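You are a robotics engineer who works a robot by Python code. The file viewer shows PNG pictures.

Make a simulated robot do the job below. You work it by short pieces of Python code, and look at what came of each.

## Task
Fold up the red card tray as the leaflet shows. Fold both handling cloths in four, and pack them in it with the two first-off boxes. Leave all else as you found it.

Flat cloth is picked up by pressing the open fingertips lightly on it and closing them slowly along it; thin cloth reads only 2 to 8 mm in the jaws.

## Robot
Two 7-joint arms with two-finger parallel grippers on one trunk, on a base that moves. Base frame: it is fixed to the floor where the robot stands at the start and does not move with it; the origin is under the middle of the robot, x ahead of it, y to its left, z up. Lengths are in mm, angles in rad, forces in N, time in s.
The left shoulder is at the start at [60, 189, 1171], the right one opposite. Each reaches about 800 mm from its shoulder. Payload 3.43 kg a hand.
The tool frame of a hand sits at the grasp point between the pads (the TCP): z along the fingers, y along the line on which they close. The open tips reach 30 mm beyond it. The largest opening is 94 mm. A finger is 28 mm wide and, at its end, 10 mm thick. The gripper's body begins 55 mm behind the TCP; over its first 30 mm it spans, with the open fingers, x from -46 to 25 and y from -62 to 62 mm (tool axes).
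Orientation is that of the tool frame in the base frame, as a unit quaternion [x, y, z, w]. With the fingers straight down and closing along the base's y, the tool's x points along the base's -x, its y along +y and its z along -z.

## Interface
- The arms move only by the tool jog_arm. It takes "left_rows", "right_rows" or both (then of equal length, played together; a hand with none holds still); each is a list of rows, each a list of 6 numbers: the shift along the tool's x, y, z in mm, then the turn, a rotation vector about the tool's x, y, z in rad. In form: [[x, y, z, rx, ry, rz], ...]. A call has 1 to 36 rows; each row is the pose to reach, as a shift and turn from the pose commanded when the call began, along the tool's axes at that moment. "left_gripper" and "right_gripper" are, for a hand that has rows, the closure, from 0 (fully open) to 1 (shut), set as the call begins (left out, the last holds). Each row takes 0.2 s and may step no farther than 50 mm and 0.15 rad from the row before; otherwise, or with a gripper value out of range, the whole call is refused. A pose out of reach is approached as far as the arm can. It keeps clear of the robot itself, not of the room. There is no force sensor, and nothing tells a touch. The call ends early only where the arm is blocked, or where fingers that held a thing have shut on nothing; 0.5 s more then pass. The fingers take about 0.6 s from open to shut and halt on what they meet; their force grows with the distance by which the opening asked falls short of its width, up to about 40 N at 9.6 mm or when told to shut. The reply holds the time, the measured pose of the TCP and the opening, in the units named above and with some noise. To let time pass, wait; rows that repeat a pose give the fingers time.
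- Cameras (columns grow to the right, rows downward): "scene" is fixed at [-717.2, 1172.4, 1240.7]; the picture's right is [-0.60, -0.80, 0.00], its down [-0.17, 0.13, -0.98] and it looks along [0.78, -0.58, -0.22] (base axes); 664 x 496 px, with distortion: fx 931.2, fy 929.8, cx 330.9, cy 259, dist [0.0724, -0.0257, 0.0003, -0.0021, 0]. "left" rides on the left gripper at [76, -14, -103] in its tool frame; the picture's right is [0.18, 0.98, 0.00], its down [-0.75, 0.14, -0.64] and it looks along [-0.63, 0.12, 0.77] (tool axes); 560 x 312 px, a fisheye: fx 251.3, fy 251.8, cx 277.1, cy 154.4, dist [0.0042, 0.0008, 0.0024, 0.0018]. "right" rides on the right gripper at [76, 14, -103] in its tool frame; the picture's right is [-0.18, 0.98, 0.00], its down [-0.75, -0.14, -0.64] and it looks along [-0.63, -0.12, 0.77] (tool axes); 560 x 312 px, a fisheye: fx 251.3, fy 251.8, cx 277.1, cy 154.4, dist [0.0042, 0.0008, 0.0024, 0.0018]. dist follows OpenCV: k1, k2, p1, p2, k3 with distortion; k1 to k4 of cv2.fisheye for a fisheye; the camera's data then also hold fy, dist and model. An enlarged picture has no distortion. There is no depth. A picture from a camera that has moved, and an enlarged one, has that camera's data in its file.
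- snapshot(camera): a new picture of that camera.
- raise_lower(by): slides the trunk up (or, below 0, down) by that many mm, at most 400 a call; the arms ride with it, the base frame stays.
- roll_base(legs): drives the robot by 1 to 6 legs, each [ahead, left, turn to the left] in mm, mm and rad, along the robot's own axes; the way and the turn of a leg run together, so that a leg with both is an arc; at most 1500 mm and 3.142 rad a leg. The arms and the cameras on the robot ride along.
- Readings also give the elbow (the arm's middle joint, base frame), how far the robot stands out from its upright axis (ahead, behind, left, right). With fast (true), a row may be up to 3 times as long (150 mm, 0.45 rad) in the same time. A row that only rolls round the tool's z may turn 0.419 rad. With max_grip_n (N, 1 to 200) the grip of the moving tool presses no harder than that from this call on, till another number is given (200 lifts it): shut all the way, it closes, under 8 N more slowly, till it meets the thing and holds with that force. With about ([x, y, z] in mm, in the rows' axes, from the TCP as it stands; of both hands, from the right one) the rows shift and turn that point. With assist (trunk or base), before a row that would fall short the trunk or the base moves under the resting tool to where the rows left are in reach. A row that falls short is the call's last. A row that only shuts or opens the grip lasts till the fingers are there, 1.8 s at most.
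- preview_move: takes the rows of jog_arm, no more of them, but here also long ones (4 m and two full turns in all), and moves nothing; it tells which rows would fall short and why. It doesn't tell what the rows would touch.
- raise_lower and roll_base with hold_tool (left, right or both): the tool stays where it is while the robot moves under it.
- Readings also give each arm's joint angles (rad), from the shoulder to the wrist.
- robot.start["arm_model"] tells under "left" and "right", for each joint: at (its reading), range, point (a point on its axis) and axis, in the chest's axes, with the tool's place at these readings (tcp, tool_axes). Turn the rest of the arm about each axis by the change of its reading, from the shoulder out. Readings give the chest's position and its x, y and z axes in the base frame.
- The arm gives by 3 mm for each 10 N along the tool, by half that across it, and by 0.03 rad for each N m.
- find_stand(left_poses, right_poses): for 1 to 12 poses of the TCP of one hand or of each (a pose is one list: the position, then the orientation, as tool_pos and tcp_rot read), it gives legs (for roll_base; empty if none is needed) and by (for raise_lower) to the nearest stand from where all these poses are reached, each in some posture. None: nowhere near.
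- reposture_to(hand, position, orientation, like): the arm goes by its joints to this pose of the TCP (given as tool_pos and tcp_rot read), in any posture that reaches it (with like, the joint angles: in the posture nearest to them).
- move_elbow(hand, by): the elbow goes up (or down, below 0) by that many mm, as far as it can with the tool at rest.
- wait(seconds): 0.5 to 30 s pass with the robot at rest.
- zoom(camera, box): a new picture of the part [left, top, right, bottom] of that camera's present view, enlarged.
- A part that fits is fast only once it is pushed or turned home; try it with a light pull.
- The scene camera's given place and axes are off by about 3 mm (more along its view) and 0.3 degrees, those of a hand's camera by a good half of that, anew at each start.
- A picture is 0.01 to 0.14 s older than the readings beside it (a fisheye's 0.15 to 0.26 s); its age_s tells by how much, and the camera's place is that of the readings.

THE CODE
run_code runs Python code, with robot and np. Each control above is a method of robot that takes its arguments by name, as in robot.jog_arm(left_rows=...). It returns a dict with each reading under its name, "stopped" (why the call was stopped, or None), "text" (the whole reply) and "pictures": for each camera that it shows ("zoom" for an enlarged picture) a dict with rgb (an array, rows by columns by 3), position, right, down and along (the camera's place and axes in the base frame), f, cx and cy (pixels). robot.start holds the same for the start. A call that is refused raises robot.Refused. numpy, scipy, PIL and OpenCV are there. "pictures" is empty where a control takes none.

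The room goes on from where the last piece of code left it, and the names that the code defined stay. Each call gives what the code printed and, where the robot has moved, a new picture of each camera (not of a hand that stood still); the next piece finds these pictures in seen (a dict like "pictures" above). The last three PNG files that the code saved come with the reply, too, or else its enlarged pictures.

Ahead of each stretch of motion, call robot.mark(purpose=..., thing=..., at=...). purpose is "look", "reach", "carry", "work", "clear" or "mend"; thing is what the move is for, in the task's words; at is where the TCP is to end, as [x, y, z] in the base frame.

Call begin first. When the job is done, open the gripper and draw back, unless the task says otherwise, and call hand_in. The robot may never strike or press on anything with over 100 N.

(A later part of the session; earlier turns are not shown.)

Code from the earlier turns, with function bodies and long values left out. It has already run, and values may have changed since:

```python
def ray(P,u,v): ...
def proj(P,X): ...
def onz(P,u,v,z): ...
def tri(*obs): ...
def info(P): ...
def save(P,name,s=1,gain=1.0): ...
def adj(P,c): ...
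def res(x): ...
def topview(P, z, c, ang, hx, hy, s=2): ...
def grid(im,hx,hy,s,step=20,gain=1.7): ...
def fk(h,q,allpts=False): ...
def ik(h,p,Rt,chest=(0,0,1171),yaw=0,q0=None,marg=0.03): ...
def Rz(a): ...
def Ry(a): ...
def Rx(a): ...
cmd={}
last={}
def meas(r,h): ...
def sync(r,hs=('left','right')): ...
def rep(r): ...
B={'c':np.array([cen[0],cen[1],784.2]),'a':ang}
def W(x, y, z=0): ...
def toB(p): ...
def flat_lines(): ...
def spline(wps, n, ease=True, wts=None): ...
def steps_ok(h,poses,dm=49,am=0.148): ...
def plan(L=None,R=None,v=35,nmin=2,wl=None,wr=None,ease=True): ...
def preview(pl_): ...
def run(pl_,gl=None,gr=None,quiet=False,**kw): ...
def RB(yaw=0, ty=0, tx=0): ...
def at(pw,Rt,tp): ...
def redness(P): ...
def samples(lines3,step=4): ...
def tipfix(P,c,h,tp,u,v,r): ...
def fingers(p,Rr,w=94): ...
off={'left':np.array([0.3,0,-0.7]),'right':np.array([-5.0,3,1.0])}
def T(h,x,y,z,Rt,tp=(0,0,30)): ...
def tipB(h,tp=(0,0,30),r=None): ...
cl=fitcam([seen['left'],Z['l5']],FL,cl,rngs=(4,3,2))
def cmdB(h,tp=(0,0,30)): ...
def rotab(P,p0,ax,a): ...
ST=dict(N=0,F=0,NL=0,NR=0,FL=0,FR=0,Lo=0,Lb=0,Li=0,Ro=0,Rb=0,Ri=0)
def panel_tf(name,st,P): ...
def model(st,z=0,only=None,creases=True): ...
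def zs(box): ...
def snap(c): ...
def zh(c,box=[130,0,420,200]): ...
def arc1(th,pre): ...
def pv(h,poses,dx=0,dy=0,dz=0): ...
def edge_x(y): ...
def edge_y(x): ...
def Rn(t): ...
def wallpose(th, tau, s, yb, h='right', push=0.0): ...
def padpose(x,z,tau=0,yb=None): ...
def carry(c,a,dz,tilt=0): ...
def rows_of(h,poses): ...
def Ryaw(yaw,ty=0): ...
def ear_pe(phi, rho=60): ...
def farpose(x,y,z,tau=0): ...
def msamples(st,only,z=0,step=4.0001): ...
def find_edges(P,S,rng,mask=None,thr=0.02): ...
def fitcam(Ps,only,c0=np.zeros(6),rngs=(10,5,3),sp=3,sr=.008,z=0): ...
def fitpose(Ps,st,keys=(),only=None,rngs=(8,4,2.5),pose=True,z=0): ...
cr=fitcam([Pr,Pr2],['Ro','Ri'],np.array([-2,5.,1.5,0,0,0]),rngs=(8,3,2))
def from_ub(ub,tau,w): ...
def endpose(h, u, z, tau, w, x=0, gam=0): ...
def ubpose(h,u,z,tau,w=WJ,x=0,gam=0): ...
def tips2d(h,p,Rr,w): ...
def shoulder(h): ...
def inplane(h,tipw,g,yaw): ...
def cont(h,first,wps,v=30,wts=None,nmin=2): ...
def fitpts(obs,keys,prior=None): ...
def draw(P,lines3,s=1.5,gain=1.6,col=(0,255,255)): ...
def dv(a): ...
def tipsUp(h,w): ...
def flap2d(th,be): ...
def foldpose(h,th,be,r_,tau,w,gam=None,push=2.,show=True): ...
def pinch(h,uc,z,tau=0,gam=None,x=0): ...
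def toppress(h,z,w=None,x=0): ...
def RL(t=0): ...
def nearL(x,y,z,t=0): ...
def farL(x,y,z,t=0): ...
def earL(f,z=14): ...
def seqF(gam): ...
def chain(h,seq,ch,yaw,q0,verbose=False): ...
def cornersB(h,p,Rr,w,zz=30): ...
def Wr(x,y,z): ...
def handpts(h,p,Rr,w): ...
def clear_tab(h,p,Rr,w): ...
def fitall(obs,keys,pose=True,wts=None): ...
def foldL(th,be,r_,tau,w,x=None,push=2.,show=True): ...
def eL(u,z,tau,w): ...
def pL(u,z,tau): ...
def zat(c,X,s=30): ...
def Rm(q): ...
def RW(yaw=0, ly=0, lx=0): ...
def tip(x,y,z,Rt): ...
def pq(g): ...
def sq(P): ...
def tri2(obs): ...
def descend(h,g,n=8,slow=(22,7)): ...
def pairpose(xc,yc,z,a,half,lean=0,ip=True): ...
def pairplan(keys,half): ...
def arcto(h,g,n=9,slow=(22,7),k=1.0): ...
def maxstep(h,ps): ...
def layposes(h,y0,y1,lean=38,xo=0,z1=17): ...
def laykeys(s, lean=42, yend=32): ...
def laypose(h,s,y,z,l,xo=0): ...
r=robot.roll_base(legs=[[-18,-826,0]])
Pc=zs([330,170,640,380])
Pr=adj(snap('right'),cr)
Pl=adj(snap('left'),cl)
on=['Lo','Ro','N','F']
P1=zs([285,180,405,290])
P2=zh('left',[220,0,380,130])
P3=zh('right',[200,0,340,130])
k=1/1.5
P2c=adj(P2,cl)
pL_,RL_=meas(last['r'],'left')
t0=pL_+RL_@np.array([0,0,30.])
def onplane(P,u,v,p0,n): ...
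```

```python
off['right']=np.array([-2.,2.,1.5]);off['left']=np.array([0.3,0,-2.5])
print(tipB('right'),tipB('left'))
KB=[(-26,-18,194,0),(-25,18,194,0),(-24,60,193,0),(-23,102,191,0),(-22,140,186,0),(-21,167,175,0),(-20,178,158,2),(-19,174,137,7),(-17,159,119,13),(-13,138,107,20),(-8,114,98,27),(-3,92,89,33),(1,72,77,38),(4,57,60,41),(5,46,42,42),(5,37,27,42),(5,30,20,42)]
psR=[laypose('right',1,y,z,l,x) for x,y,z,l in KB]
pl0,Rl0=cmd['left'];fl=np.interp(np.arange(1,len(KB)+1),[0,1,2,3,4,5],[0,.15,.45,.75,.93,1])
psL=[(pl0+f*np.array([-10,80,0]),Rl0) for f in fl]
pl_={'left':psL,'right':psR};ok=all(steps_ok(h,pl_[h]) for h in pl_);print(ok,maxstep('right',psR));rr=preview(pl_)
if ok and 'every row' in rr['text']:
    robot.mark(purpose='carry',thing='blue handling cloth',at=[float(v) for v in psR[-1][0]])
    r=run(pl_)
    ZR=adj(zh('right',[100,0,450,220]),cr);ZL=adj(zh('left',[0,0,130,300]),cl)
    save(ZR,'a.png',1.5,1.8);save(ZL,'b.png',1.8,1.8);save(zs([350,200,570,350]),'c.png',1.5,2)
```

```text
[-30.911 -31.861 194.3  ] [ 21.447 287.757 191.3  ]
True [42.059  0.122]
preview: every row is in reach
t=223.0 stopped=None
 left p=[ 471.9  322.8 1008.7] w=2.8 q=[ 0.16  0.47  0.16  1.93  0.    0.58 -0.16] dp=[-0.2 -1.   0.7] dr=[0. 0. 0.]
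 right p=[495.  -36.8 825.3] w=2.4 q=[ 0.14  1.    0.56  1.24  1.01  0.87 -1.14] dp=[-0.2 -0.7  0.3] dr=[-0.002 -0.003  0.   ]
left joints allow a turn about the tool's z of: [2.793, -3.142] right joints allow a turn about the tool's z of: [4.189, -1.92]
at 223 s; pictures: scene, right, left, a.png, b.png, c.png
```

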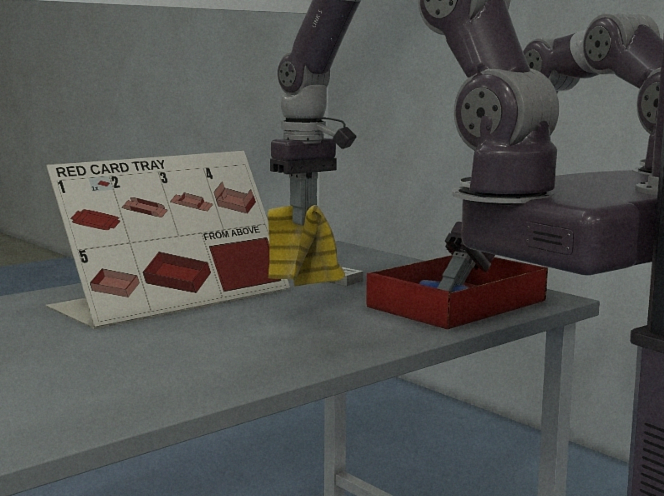

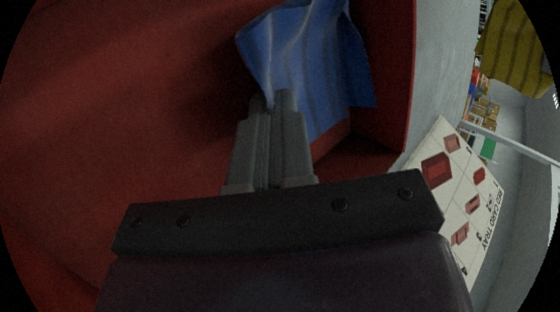

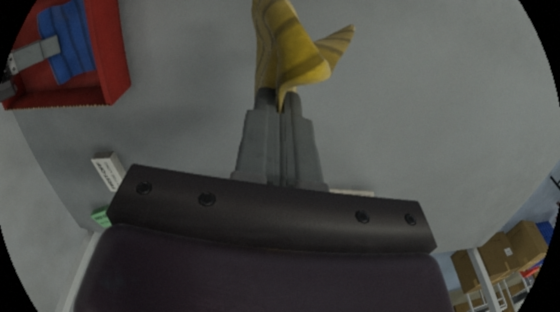

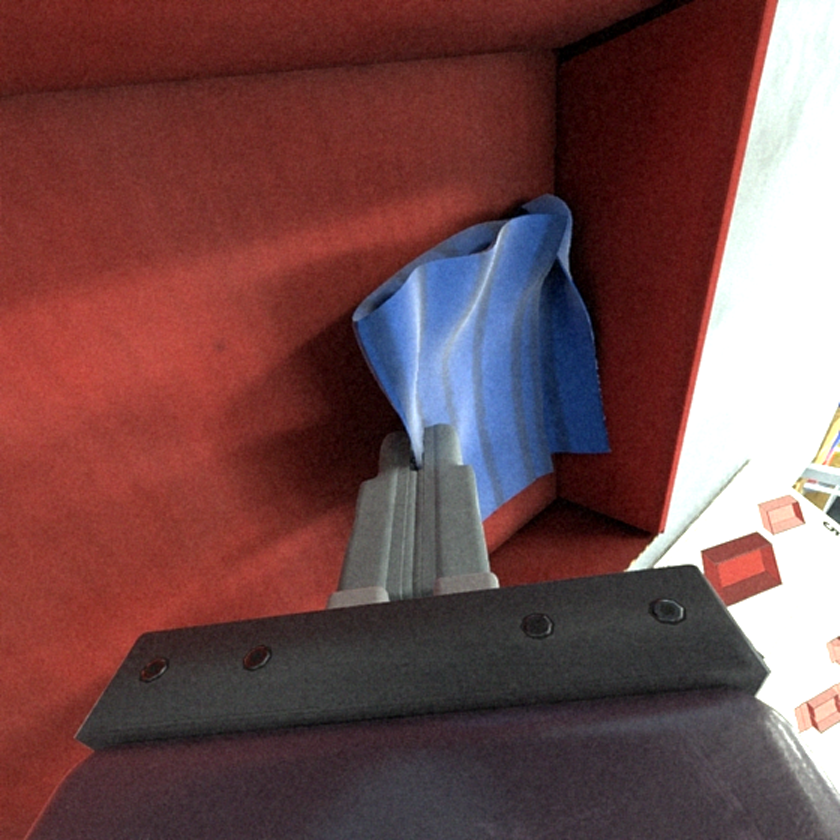

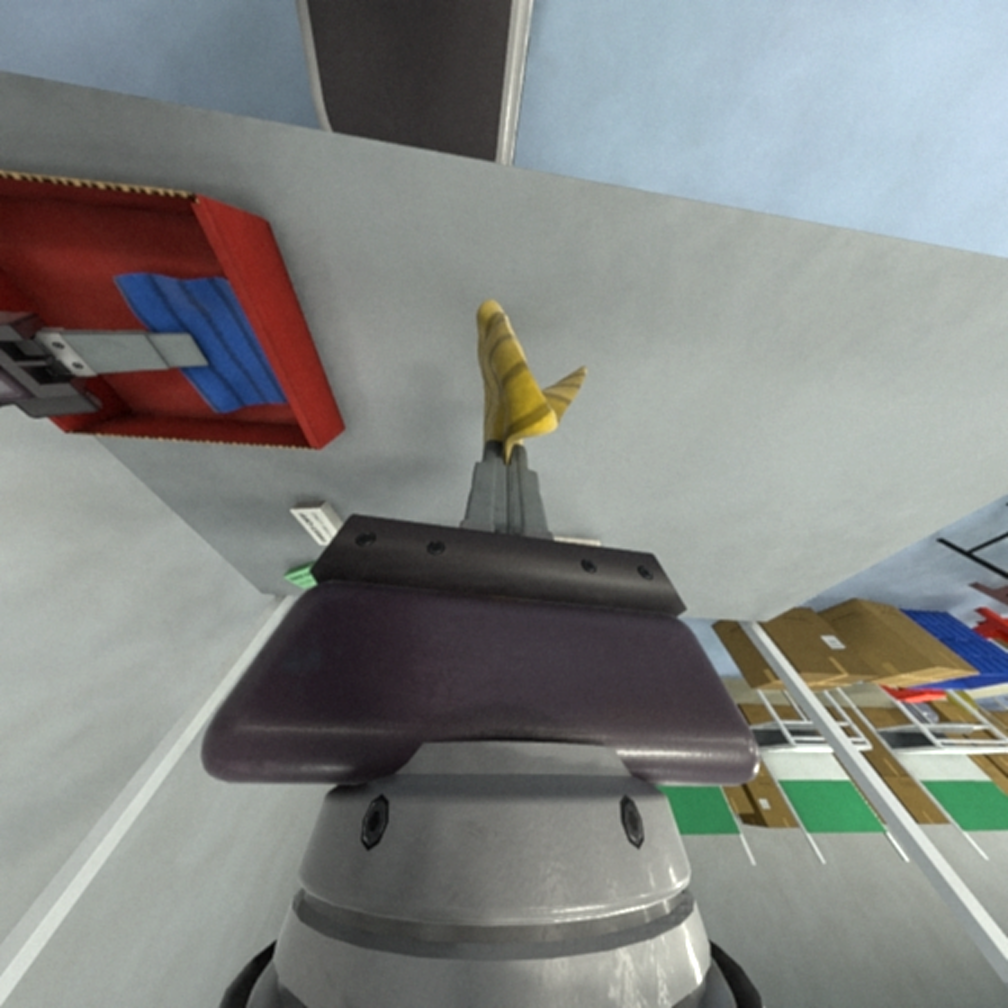

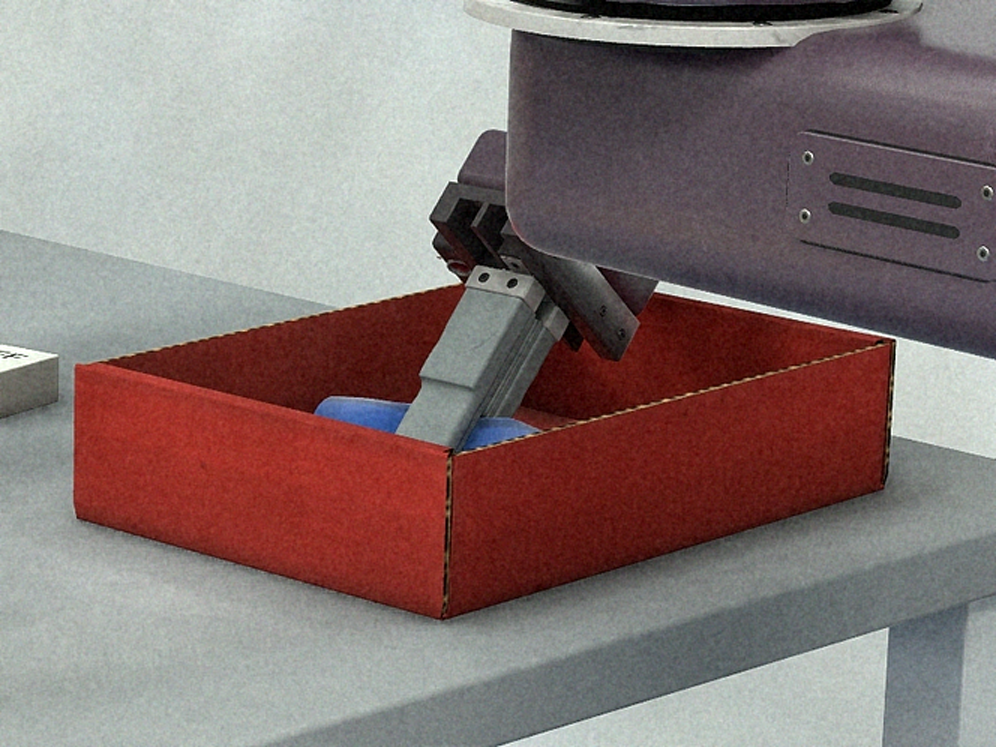

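```python
def floorgrid(z=0,xs=(-95,-50,0,50,95),ys=(-134,-100,-50,0,50,100,134)):
    return [[W(x,-134,z),W(x,134,z)] for x in xs]+[[W(-95,y,z),W(95,y,z)] for y in ys]
rim=[[W(-95.5,-134,62),W(-95.5,134,62),W(95.5,134,62),W(95.5,-134,62),W(-95.5,-134,62)]]
save(draw(ZR,floorgrid(0)+rim+[[W(x,134,0),W(x,134,62)] for x in(-95,95)],gain=1.8),'a.png')
Z2=zat('left',W(0,70,10),45);save(draw(Z2,rim+floorgrid(3,xs=(),ys=(0,50,100)),gain=1.8),'b.png')
```

```text
at 223 s; pictures: a.png, b.png
```

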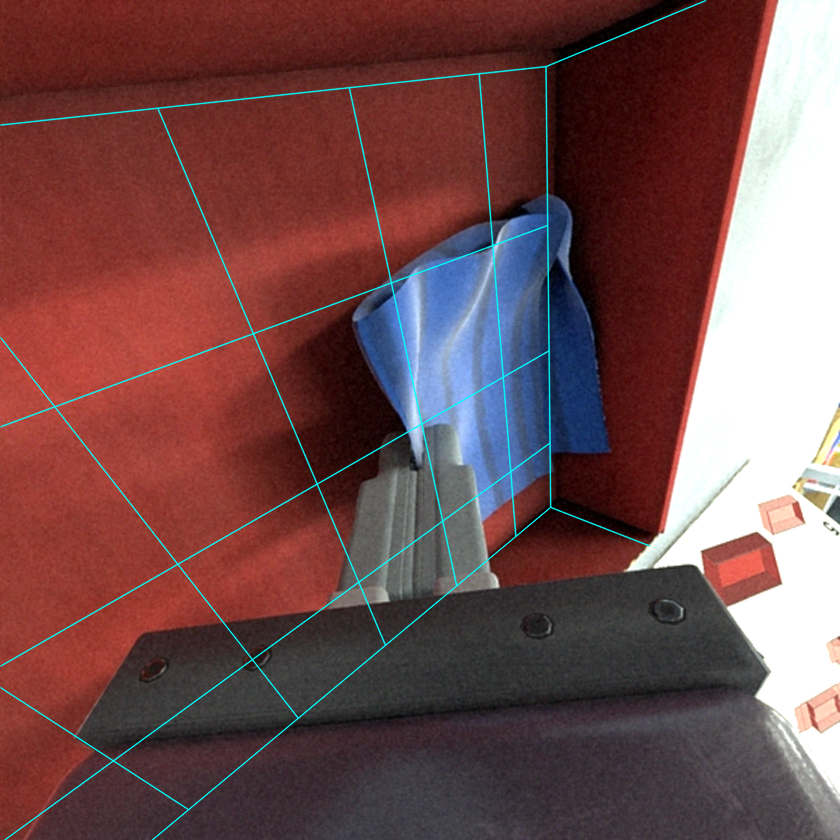

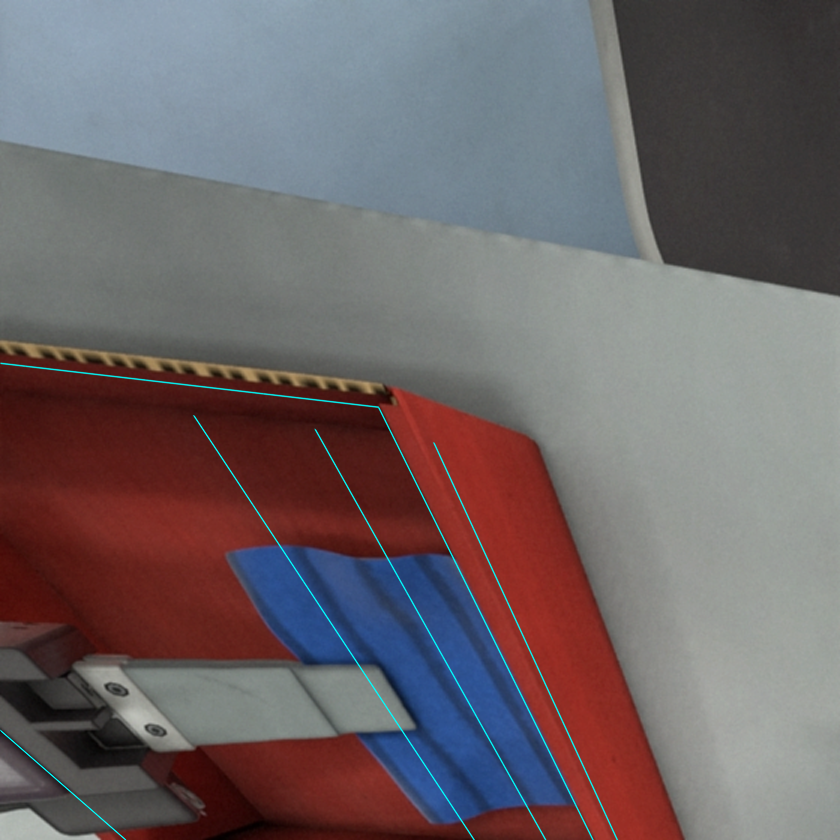

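```python
psR=[laypose('right',1,y,z,l,x) for x,y,z,l in[(4,22,19,42),(2,13,18,43),(1,7,17,43)]]
rr=preview({'right':psR})
robot.mark(purpose='carry',thing='blue handling cloth',at=[float(v) for v in psR[-1][0]])
r=run({'right':psR})
ZR=adj(zh('right',[100,0,450,220]),cr)
save(draw(ZR,[[W(-95,134,0),W(95,134,0)]],gain=1.8),'a.png')
Z2=zat('left',W(0,70,10),45);save(Z2,'b.png',1.5,1.8)
```

```text
preview: every row is in reach
t=224.5 stopped=None
 left p=[ 472.1  322.6 1008.6] w=2.8 q=[ 0.16  0.47  0.16  1.93  0.    0.58 -0.16] dp=[ 0.  -1.2  0.6] dr=[0. 0. 0.]
 right p=[493.8 -60.5 821.2] w=2.4 q=[ 0.2   1.03  0.55  1.21  0.96  0.91 -1.15] dp=[ 0.3 -0.8 -0.4] dr=[ 0.    -0.     0.002]
right joints allow a turn about the tool's z of: [4.189, -1.92]
at 225 s; pictures: scene, right, a.png, b.png
```

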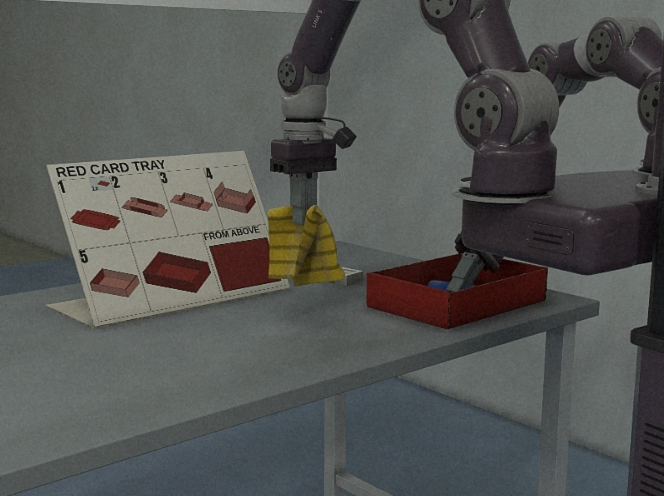

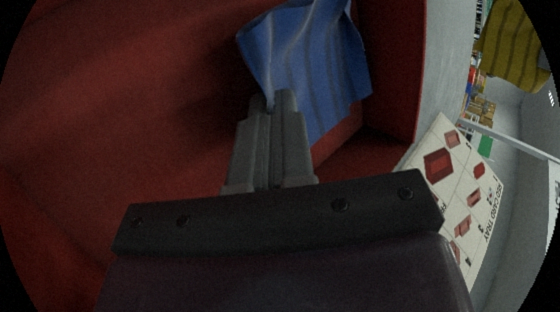

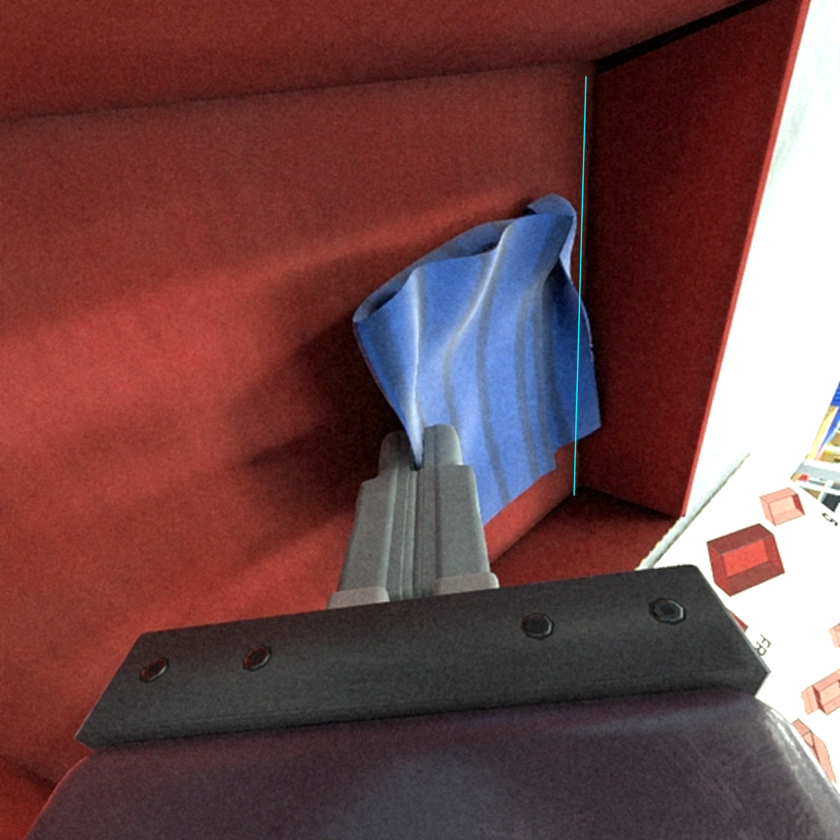

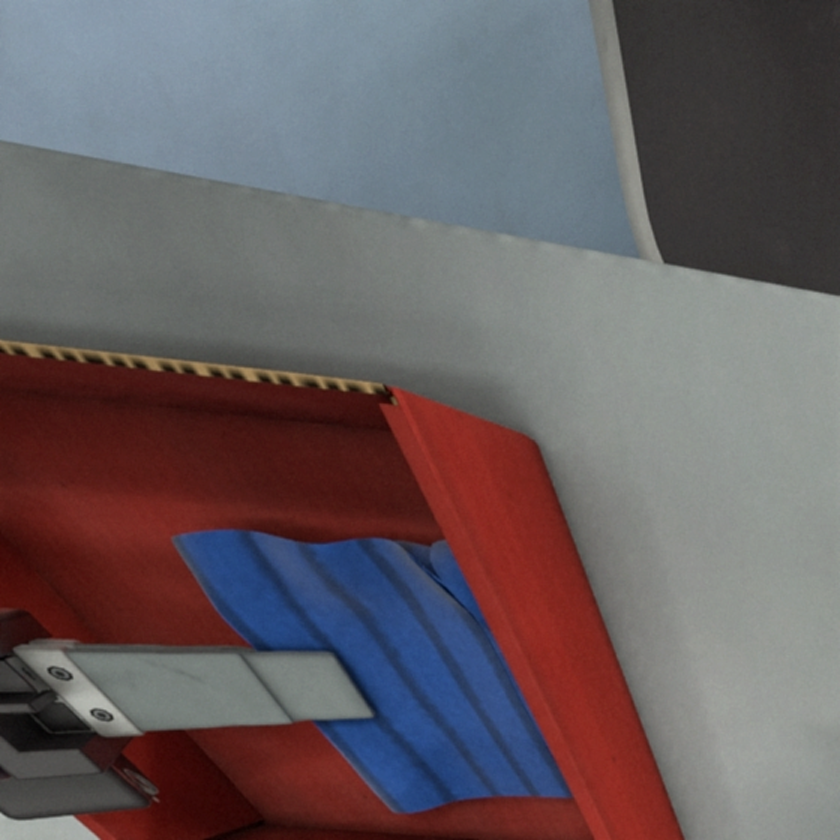

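```python
Z3=adj(zh('right',[270,0,400,150]),cr);save(Z3,'a.png',1.5,1.8)
tv=topview(Z3,784.2+6,W(0,70),B['a'],90,90,4);save(tv,'b.png',1,2)
tv2=topview(Z2,784.2+12,W(0,70),B['a'],90,90,4);save(tv2,'c.png',1,2)
```

```text
at 225 s; pictures: a.png, b.png, c.png
```

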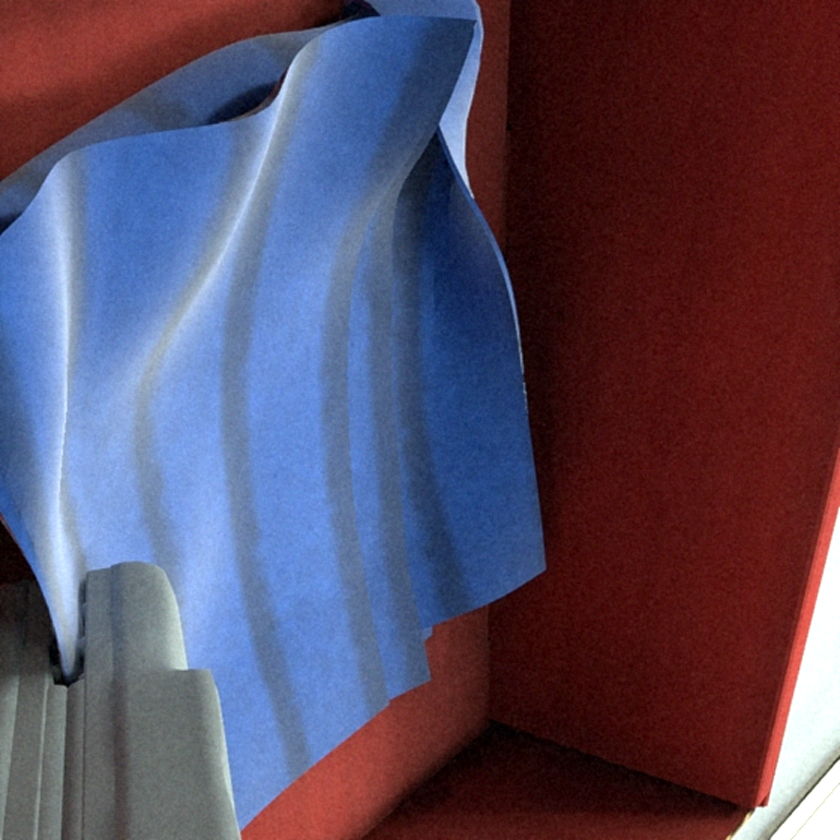

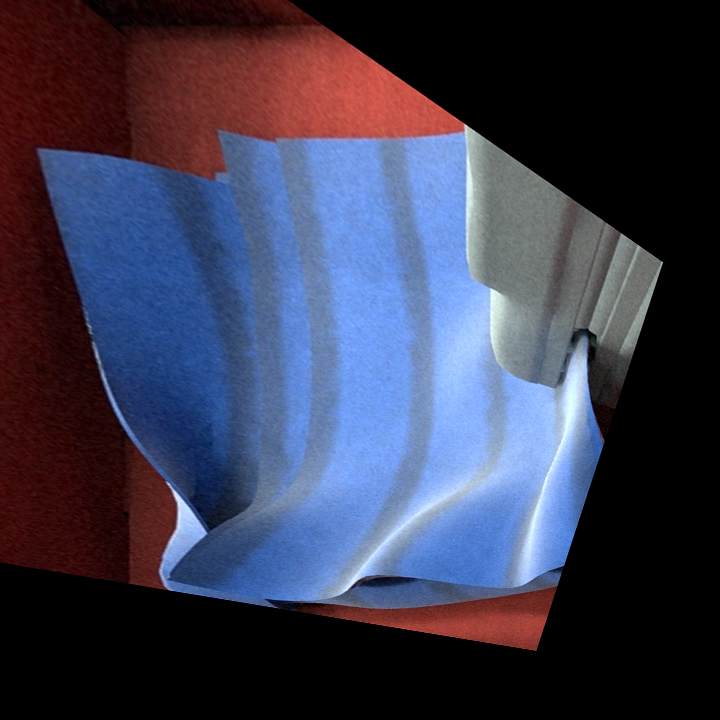

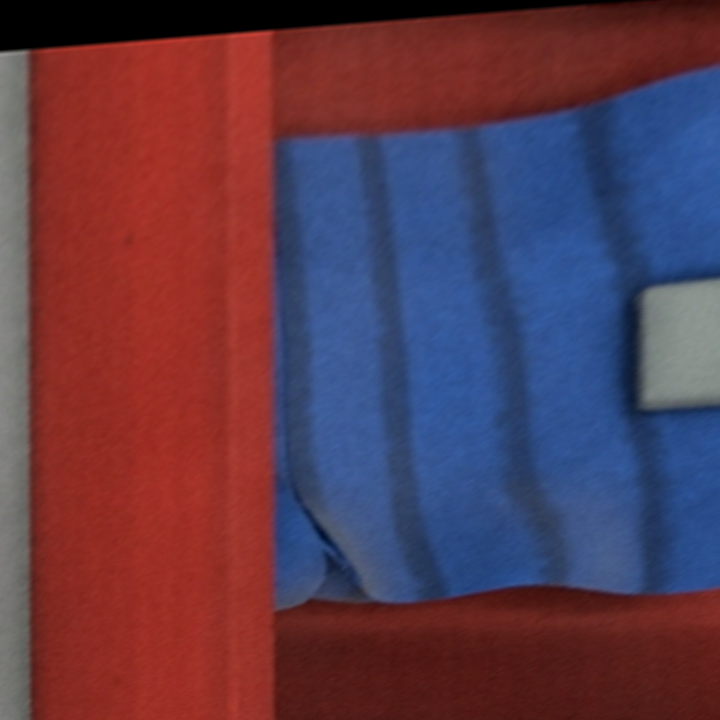

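```python
psR=[laypose('right',1,y,z,l,x) for x,y,z,l in[(1,0,17,41),(1,-12,16,38),(1,-22,16,36),(1,-26,16,35)]]
ps2=[laypose('right',1,y,z,l,x) for x,y,z,l in[(1,-28,18,35),(1,-38,21,34),(1,-50,32,32),(1,-52,54,26),(0,-36,74,19),(0,-6,82,12),(0,30,80,6),(0,62,72,1),(0,82,62,0),(0,88,56,0)]]
rr=preview({'right':psR+ps2})
if 'every row' in rr['text']:
    robot.mark(purpose='mend',thing='blue handling cloth',at=[float(v) for v in ps2[-1][0]])
    r=run({'right':psR},quiet=True)
    r=run({'right':ps2},gr=1-22/94)
    ZR=adj(zh('right',[100,0,450,220]),cr)
    save(ZR,'a.png',1.5,1.8);save(topview(ZR,784.2+2,W(0,35),B['a'],100,115,4),'b.png',1,2)
```

```text
preview: every row is in reach
t=228.4 stopped=None
 left p=[ 472.2  323.3 1008.4] w=2.8 q=[ 0.16  0.47  0.16  1.93  0.    0.59 -0.16] dp=[ 0.1 -0.5  0.4] dr=[0. 0. 0.]
 right p=[482.6  41.2 868.9] w=21.6 q=[-0.39  0.78  0.41  1.54 -0.01  0.41  0.28] dp=[-0.1  0.1  0.2] dr=[-0.006 -0.002  0.007]
right joints allow a turn about the tool's z of: [2.618, -3.142]
at 228 s; pictures: scene, right, a.png, b.png
```

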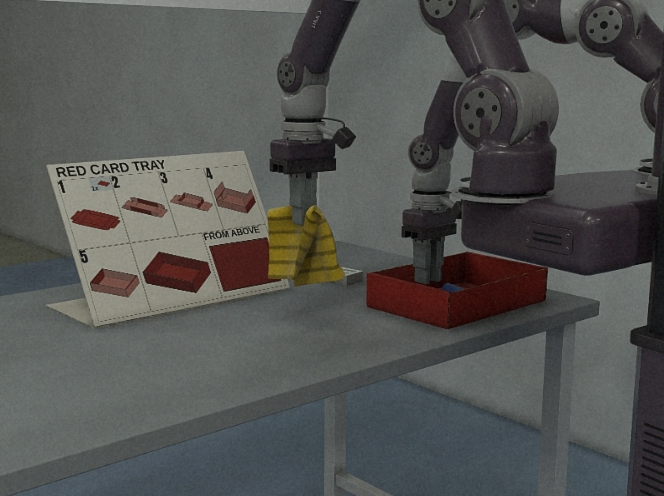

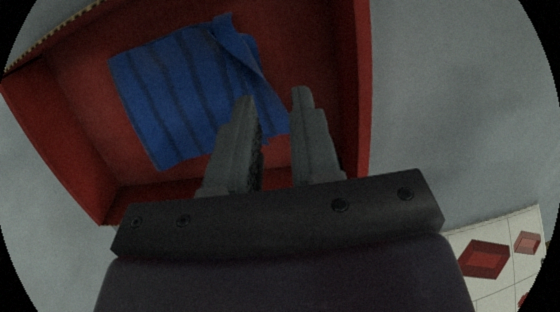

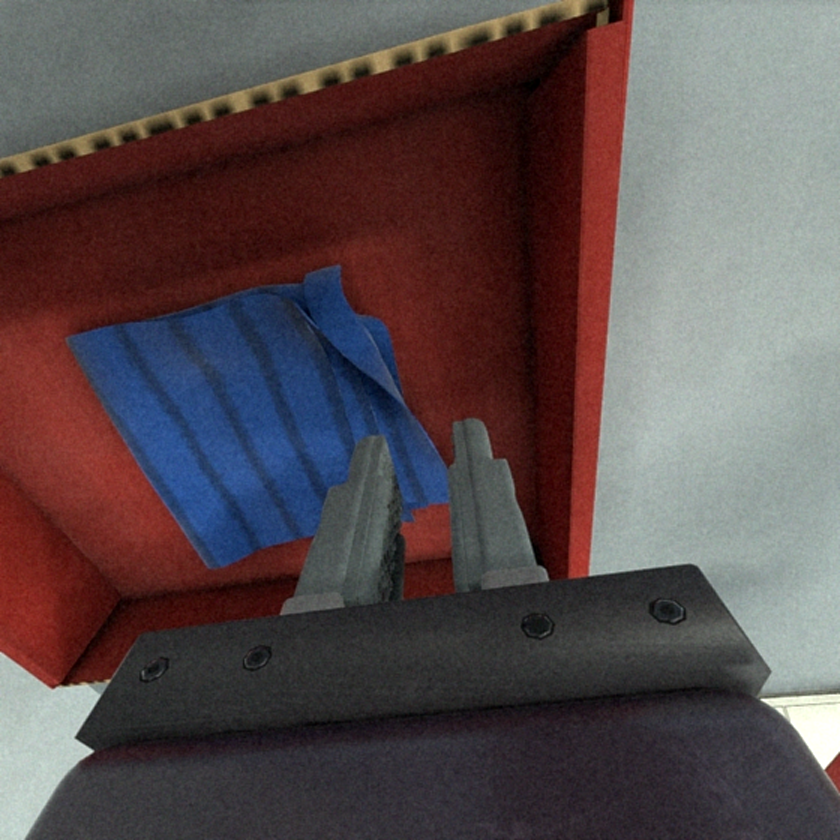

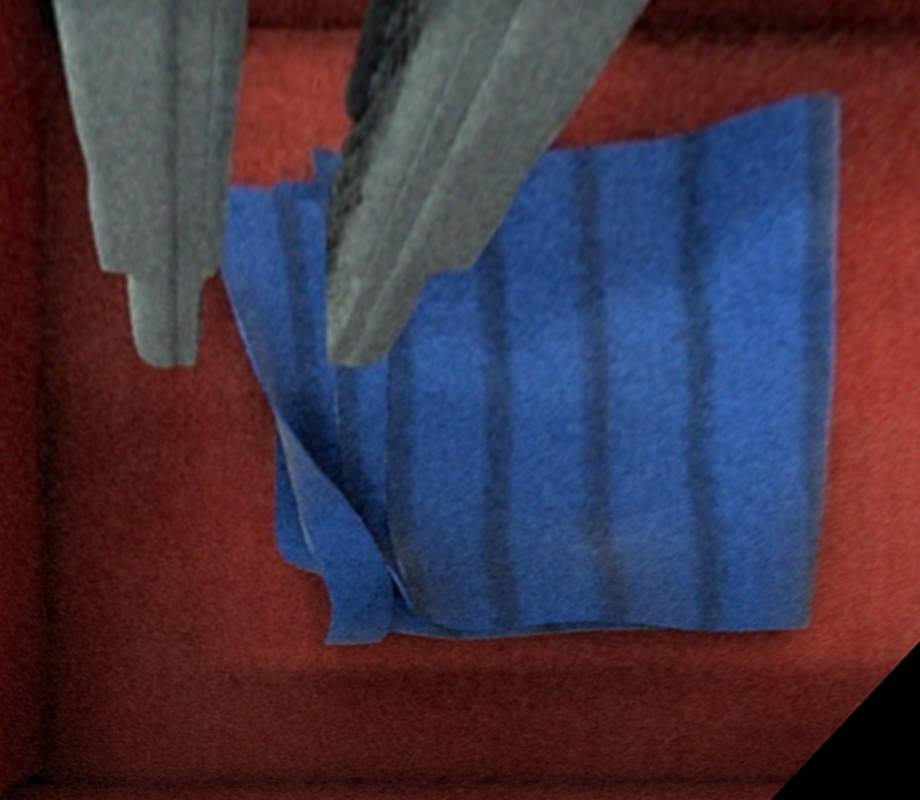

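```python
Z4=adj(zh('right',[200,5,320,150]),cr);save(Z4,'a.png',1.7,2)
Z5=zat('left',W(0,60,5),25);save(Z5,'b.png',1.4,2)
save(zs([410,255,480,305]),'c.png',1.2,2.2)
```

```text
at 228 s; pictures: a.png, b.png, c.png
```

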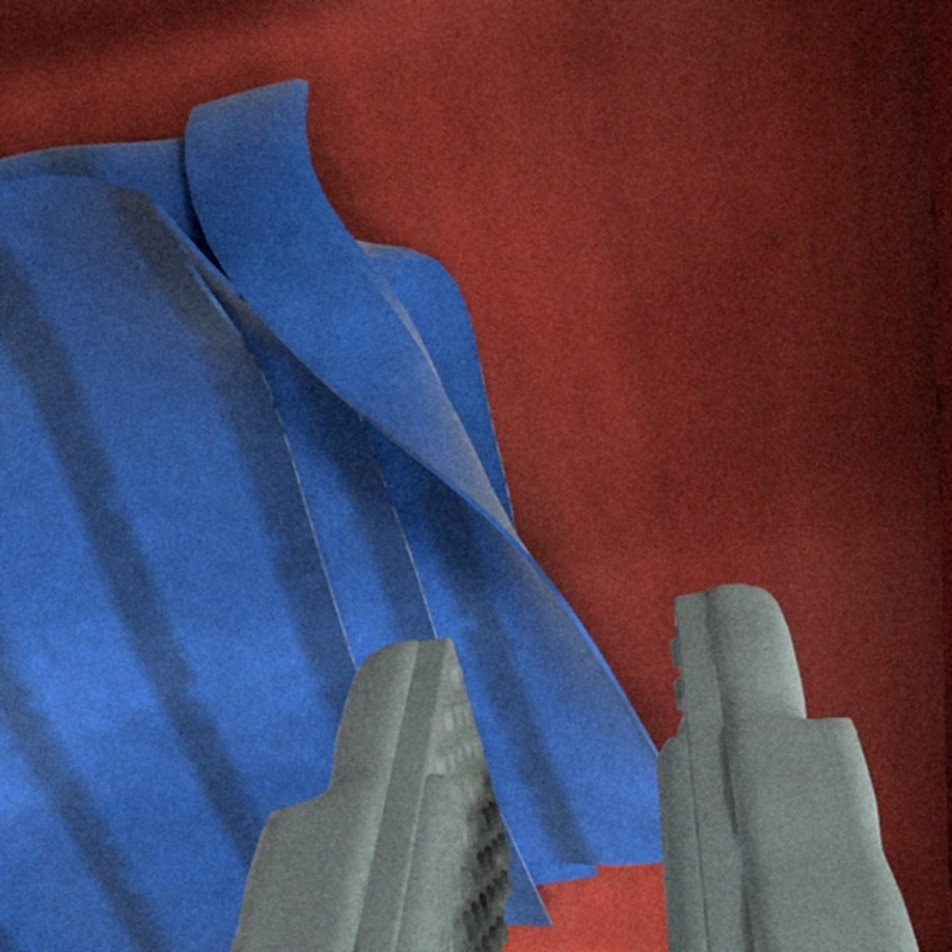

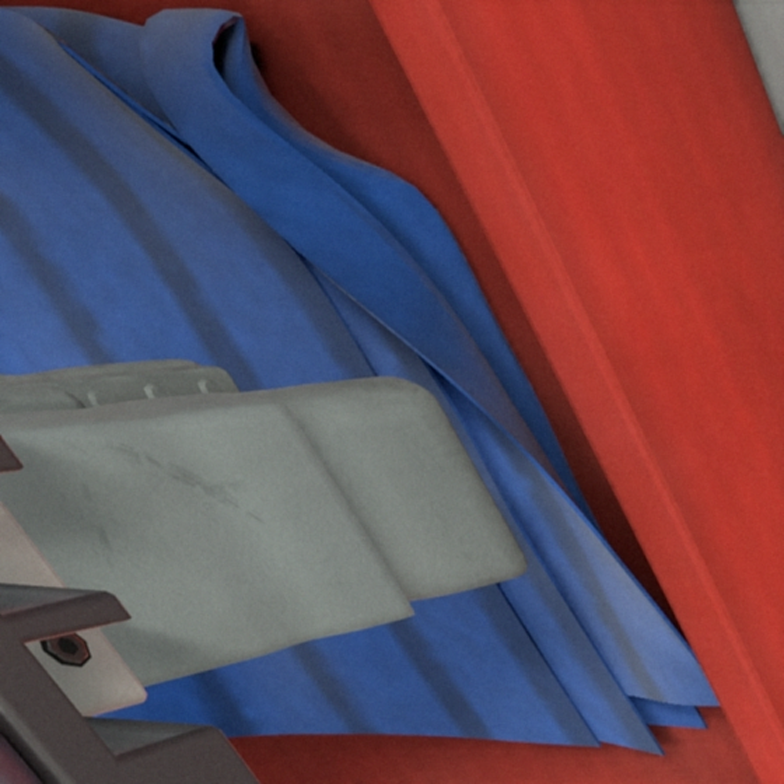

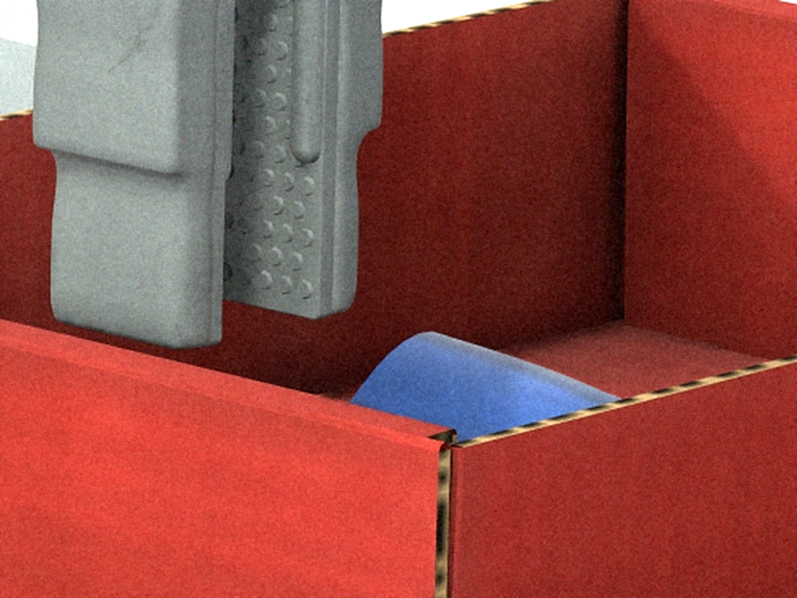

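```python
def curve3(Pa,A,sa,Pb,Bq,sb):
    Bq=np.array(Bq,float)/sb;t=np.linspace(0,len(Bq)-1,200);Bi=np.c_[np.interp(t,range(len(Bq)),Bq[:,0]),np.interp(t,range(len(Bq)),Bq[:,1])]
    for a in A:
        res=[tri2([(Pa,a[0]/sa,a[1]/sa),(Pb,*b)]) for b in Bi];i=np.argmin([x[1] for x in res]);print(a,toB(res[i][0]).round(),round(res[i][1],1))
print('flap edge');curve3(Z4,[(230,275),(300,362),(370,425),(440,473),(510,530),(590,640),(655,750)],1.7,Z5,[(140,30),(165,110),(200,155),(300,255),(420,360),(500,425),(555,475),(640,585),(720,705)],1.4)
print('layer4 edge',[toB(onz(Z4,u/1.7,v/1.7,785.2)).round() for u,v in[(450,275),(485,400),(510,510)]])
print('layer2 edge',[toB(onz(Z4,u/1.7,v/1.7,787.2)).round() for u,v in[(370,435),(405,535),(437,635),(550,922)]])
print('layer1 edge',[toB(onz(Z4,u/1.7,v/1.7,788.2)).round() for u,v in[(270,400),(320,550),(355,665)]])
print('far corners',[toB(onz(Z4,u/1.7,v/1.7,786)).round() for u,v in[(597,875),(660,862)]])
```

```text
flap edge
(230, 275) [-47.  60.  25.] 0.0
(300, 362) [-37.  65.  26.] 0.1
(370, 425) [-29.  71.  27.] 0.1
(440, 473) [-23.  78.  28.] 0.0
(510, 530) [-15.  84.  28.] 0.0
(590, 640) [ 4. 90. 21.] 0.1
(655, 750) [22. 96. 22.] 0.0
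layer4 edge [array([-37.,  80.,   1.]), array([-22.,  81.,   1.]), array([-7., 81.,  1.])]
layer2 edge [array([-21.,  65.,   3.]), array([-7., 66.,  3.]), array([ 8., 67.,  3.]), array([62., 73.,  3.])]
layer1 edge [array([-28.,  54.,   4.]), array([-7., 54.,  4.]), array([10., 54.,  4.])]
far corners [array([55., 82.,  2.]), array([54., 93.,  2.])]
at 228 s; pictures: none, as the robot has not moved
```

```python
YW=np.pi/2+0.08
p0,Ra=cmd['right']
def Tb(x,y,z,yaw=YW): return T('right',x,y,z,RB(yaw))
# measured relative to the right camera, so use told coordinates
keep=off['right'].copy();off['right']=np.array([-1.,1.,1.0])
tgt=[(10,63,36),(10,67,26),(10,75,14),(10,81,6),(10,83.5,1),(10,83.5,-1.2)]
ps=[]
n=12
for i in range(1,n+1):
    f=i/n;g=Tb(10*f,88-26*f,56-12*f*f,YW*f);ps.append(g)
ps+=[Tb(*t) for t in tgt]
print(steps_ok('right',ps));rr=preview({'right':ps})
if steps_ok('right',ps) and 'every row' in rr['text']:
    robot.mark(purpose='mend',thing='blue handling cloth',at=[float(v) for v in ps[-1][0]])
    r=run({'right':ps},gr=1-52/94)
    ZR=adj(zh('right',[150,0,400,200]),cr)
    save(ZR,'a.png',1.7,2);save(topview(ZR,784.2+2,W(0,50),B['a'],90,90,5),'b.png',1,2)
```

```text
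True
preview: every row is in reach
t=232.3 stopped=None
 left p=[ 471.5  322.9 1008.8] w=2.8 q=[ 0.16  0.47  0.16  1.93  0.    0.58 -0.16] dp=[-0.6 -0.9  0.8] dr=[-0.    -0.002 -0.   ]
 right p=[491.7  38.2 815.3] w=51.6 q=[-0.38  0.94  0.43  1.4  -0.01  0.36 -1.38] dp=[-0.3 -0.3  3.3] dr=[ 0.001 -0.006  0.001]
right joints allow a turn about the tool's z of: [4.363, -1.571]
at 232 s; pictures: scene, right, a.png, b.png
```

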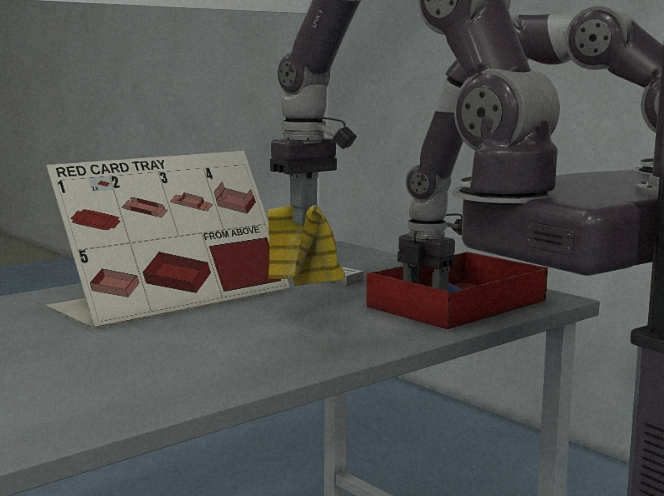

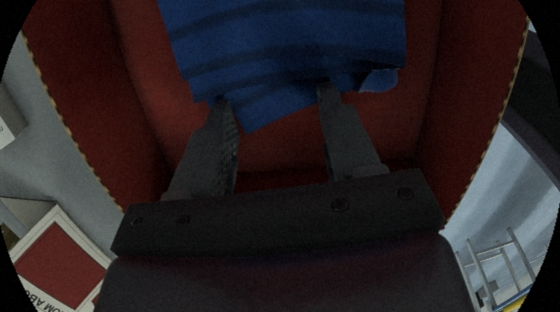

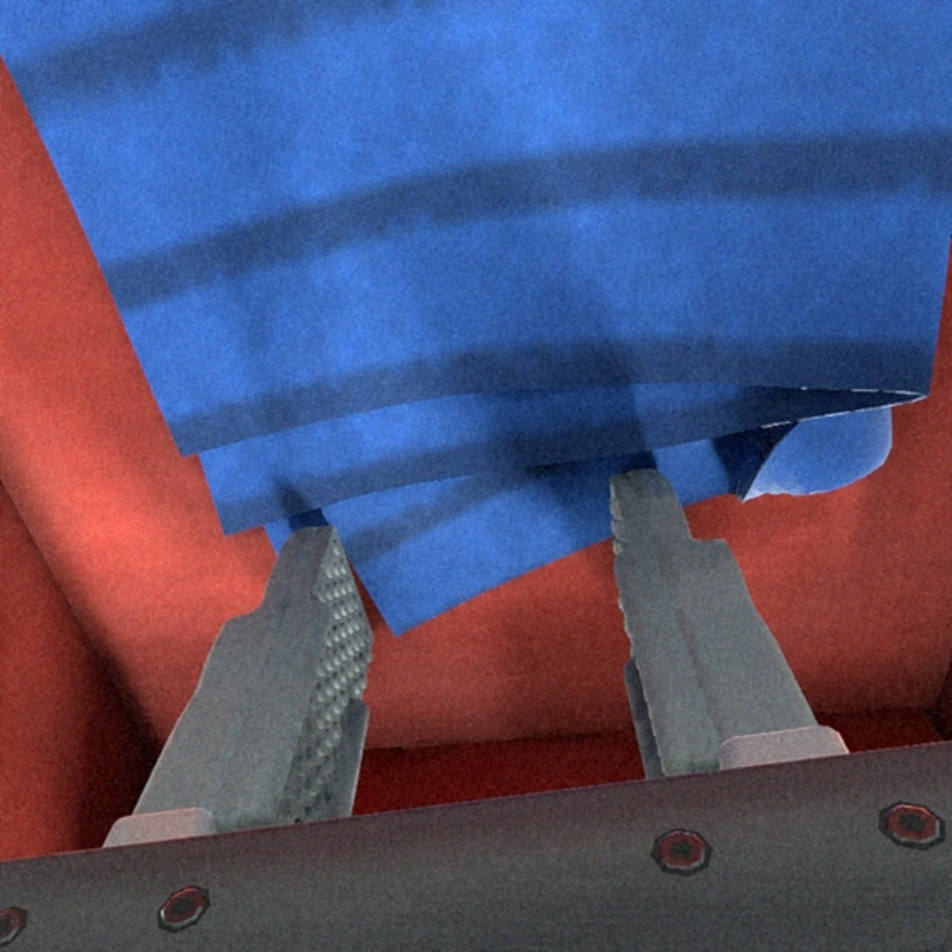

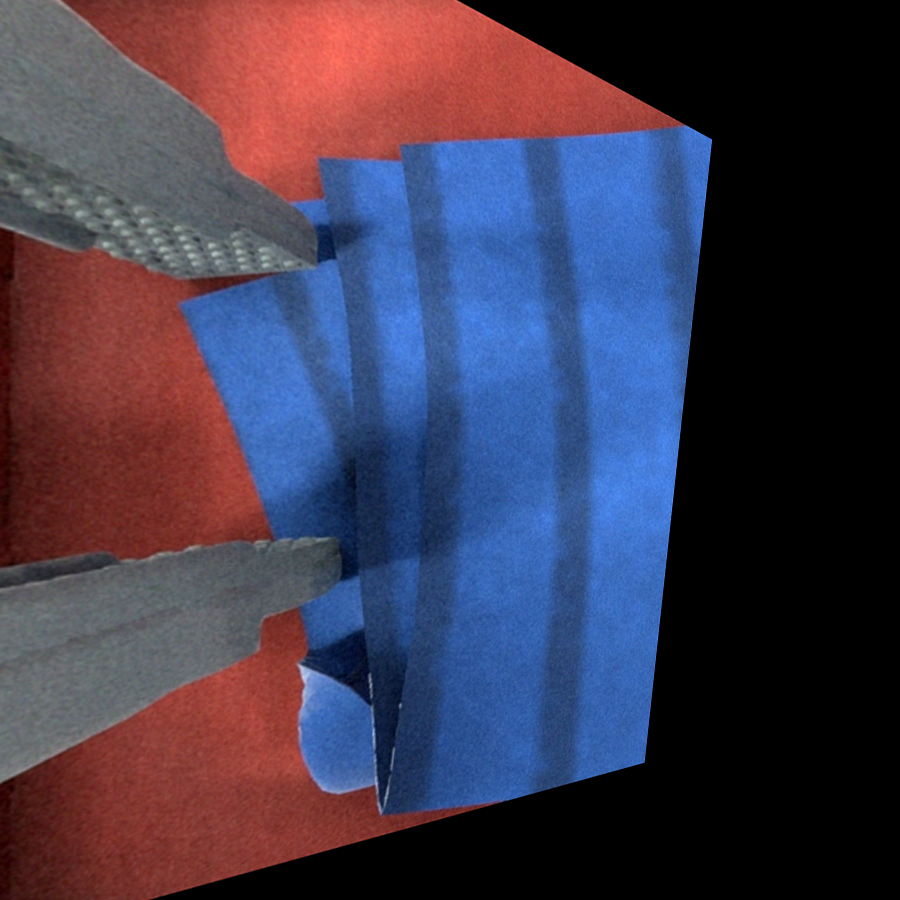

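```python
g=Tb(10,82.5,-0.5)
robot.mark(purpose='mend',thing='blue handling cloth',at=[float(v) for v in g[0]])
r=run({'right':[g]*2},gr=1.0,max_grip_n=7.5)
ZR=adj(zh('right',[150,0,400,200]),cr)
save(ZR,'a.png',1.7,2);save(zat('left',W(0,70,5),25),'b.png',1.4,2)
```

```text
t=233.5 stopped=None
 left p=[ 471.8  323.3 1008.5] w=2.8 q=[ 0.16  0.47  0.16  1.93  0.    0.59 -0.16] dp=[-0.3 -0.5  0.5] dr=[0. 0. 0.]
 right p=[492.5  37.7 815.3] w=37.6 q=[-0.38  0.94  0.43  1.4  -0.02  0.37 -1.38] dp=[0.5 0.2 2.6] dr=[-0.007 -0.005  0.004]
right joints allow a turn about the tool's z of: [4.363, -1.571]
at 234 s; pictures: scene, right, a.png, b.png
```

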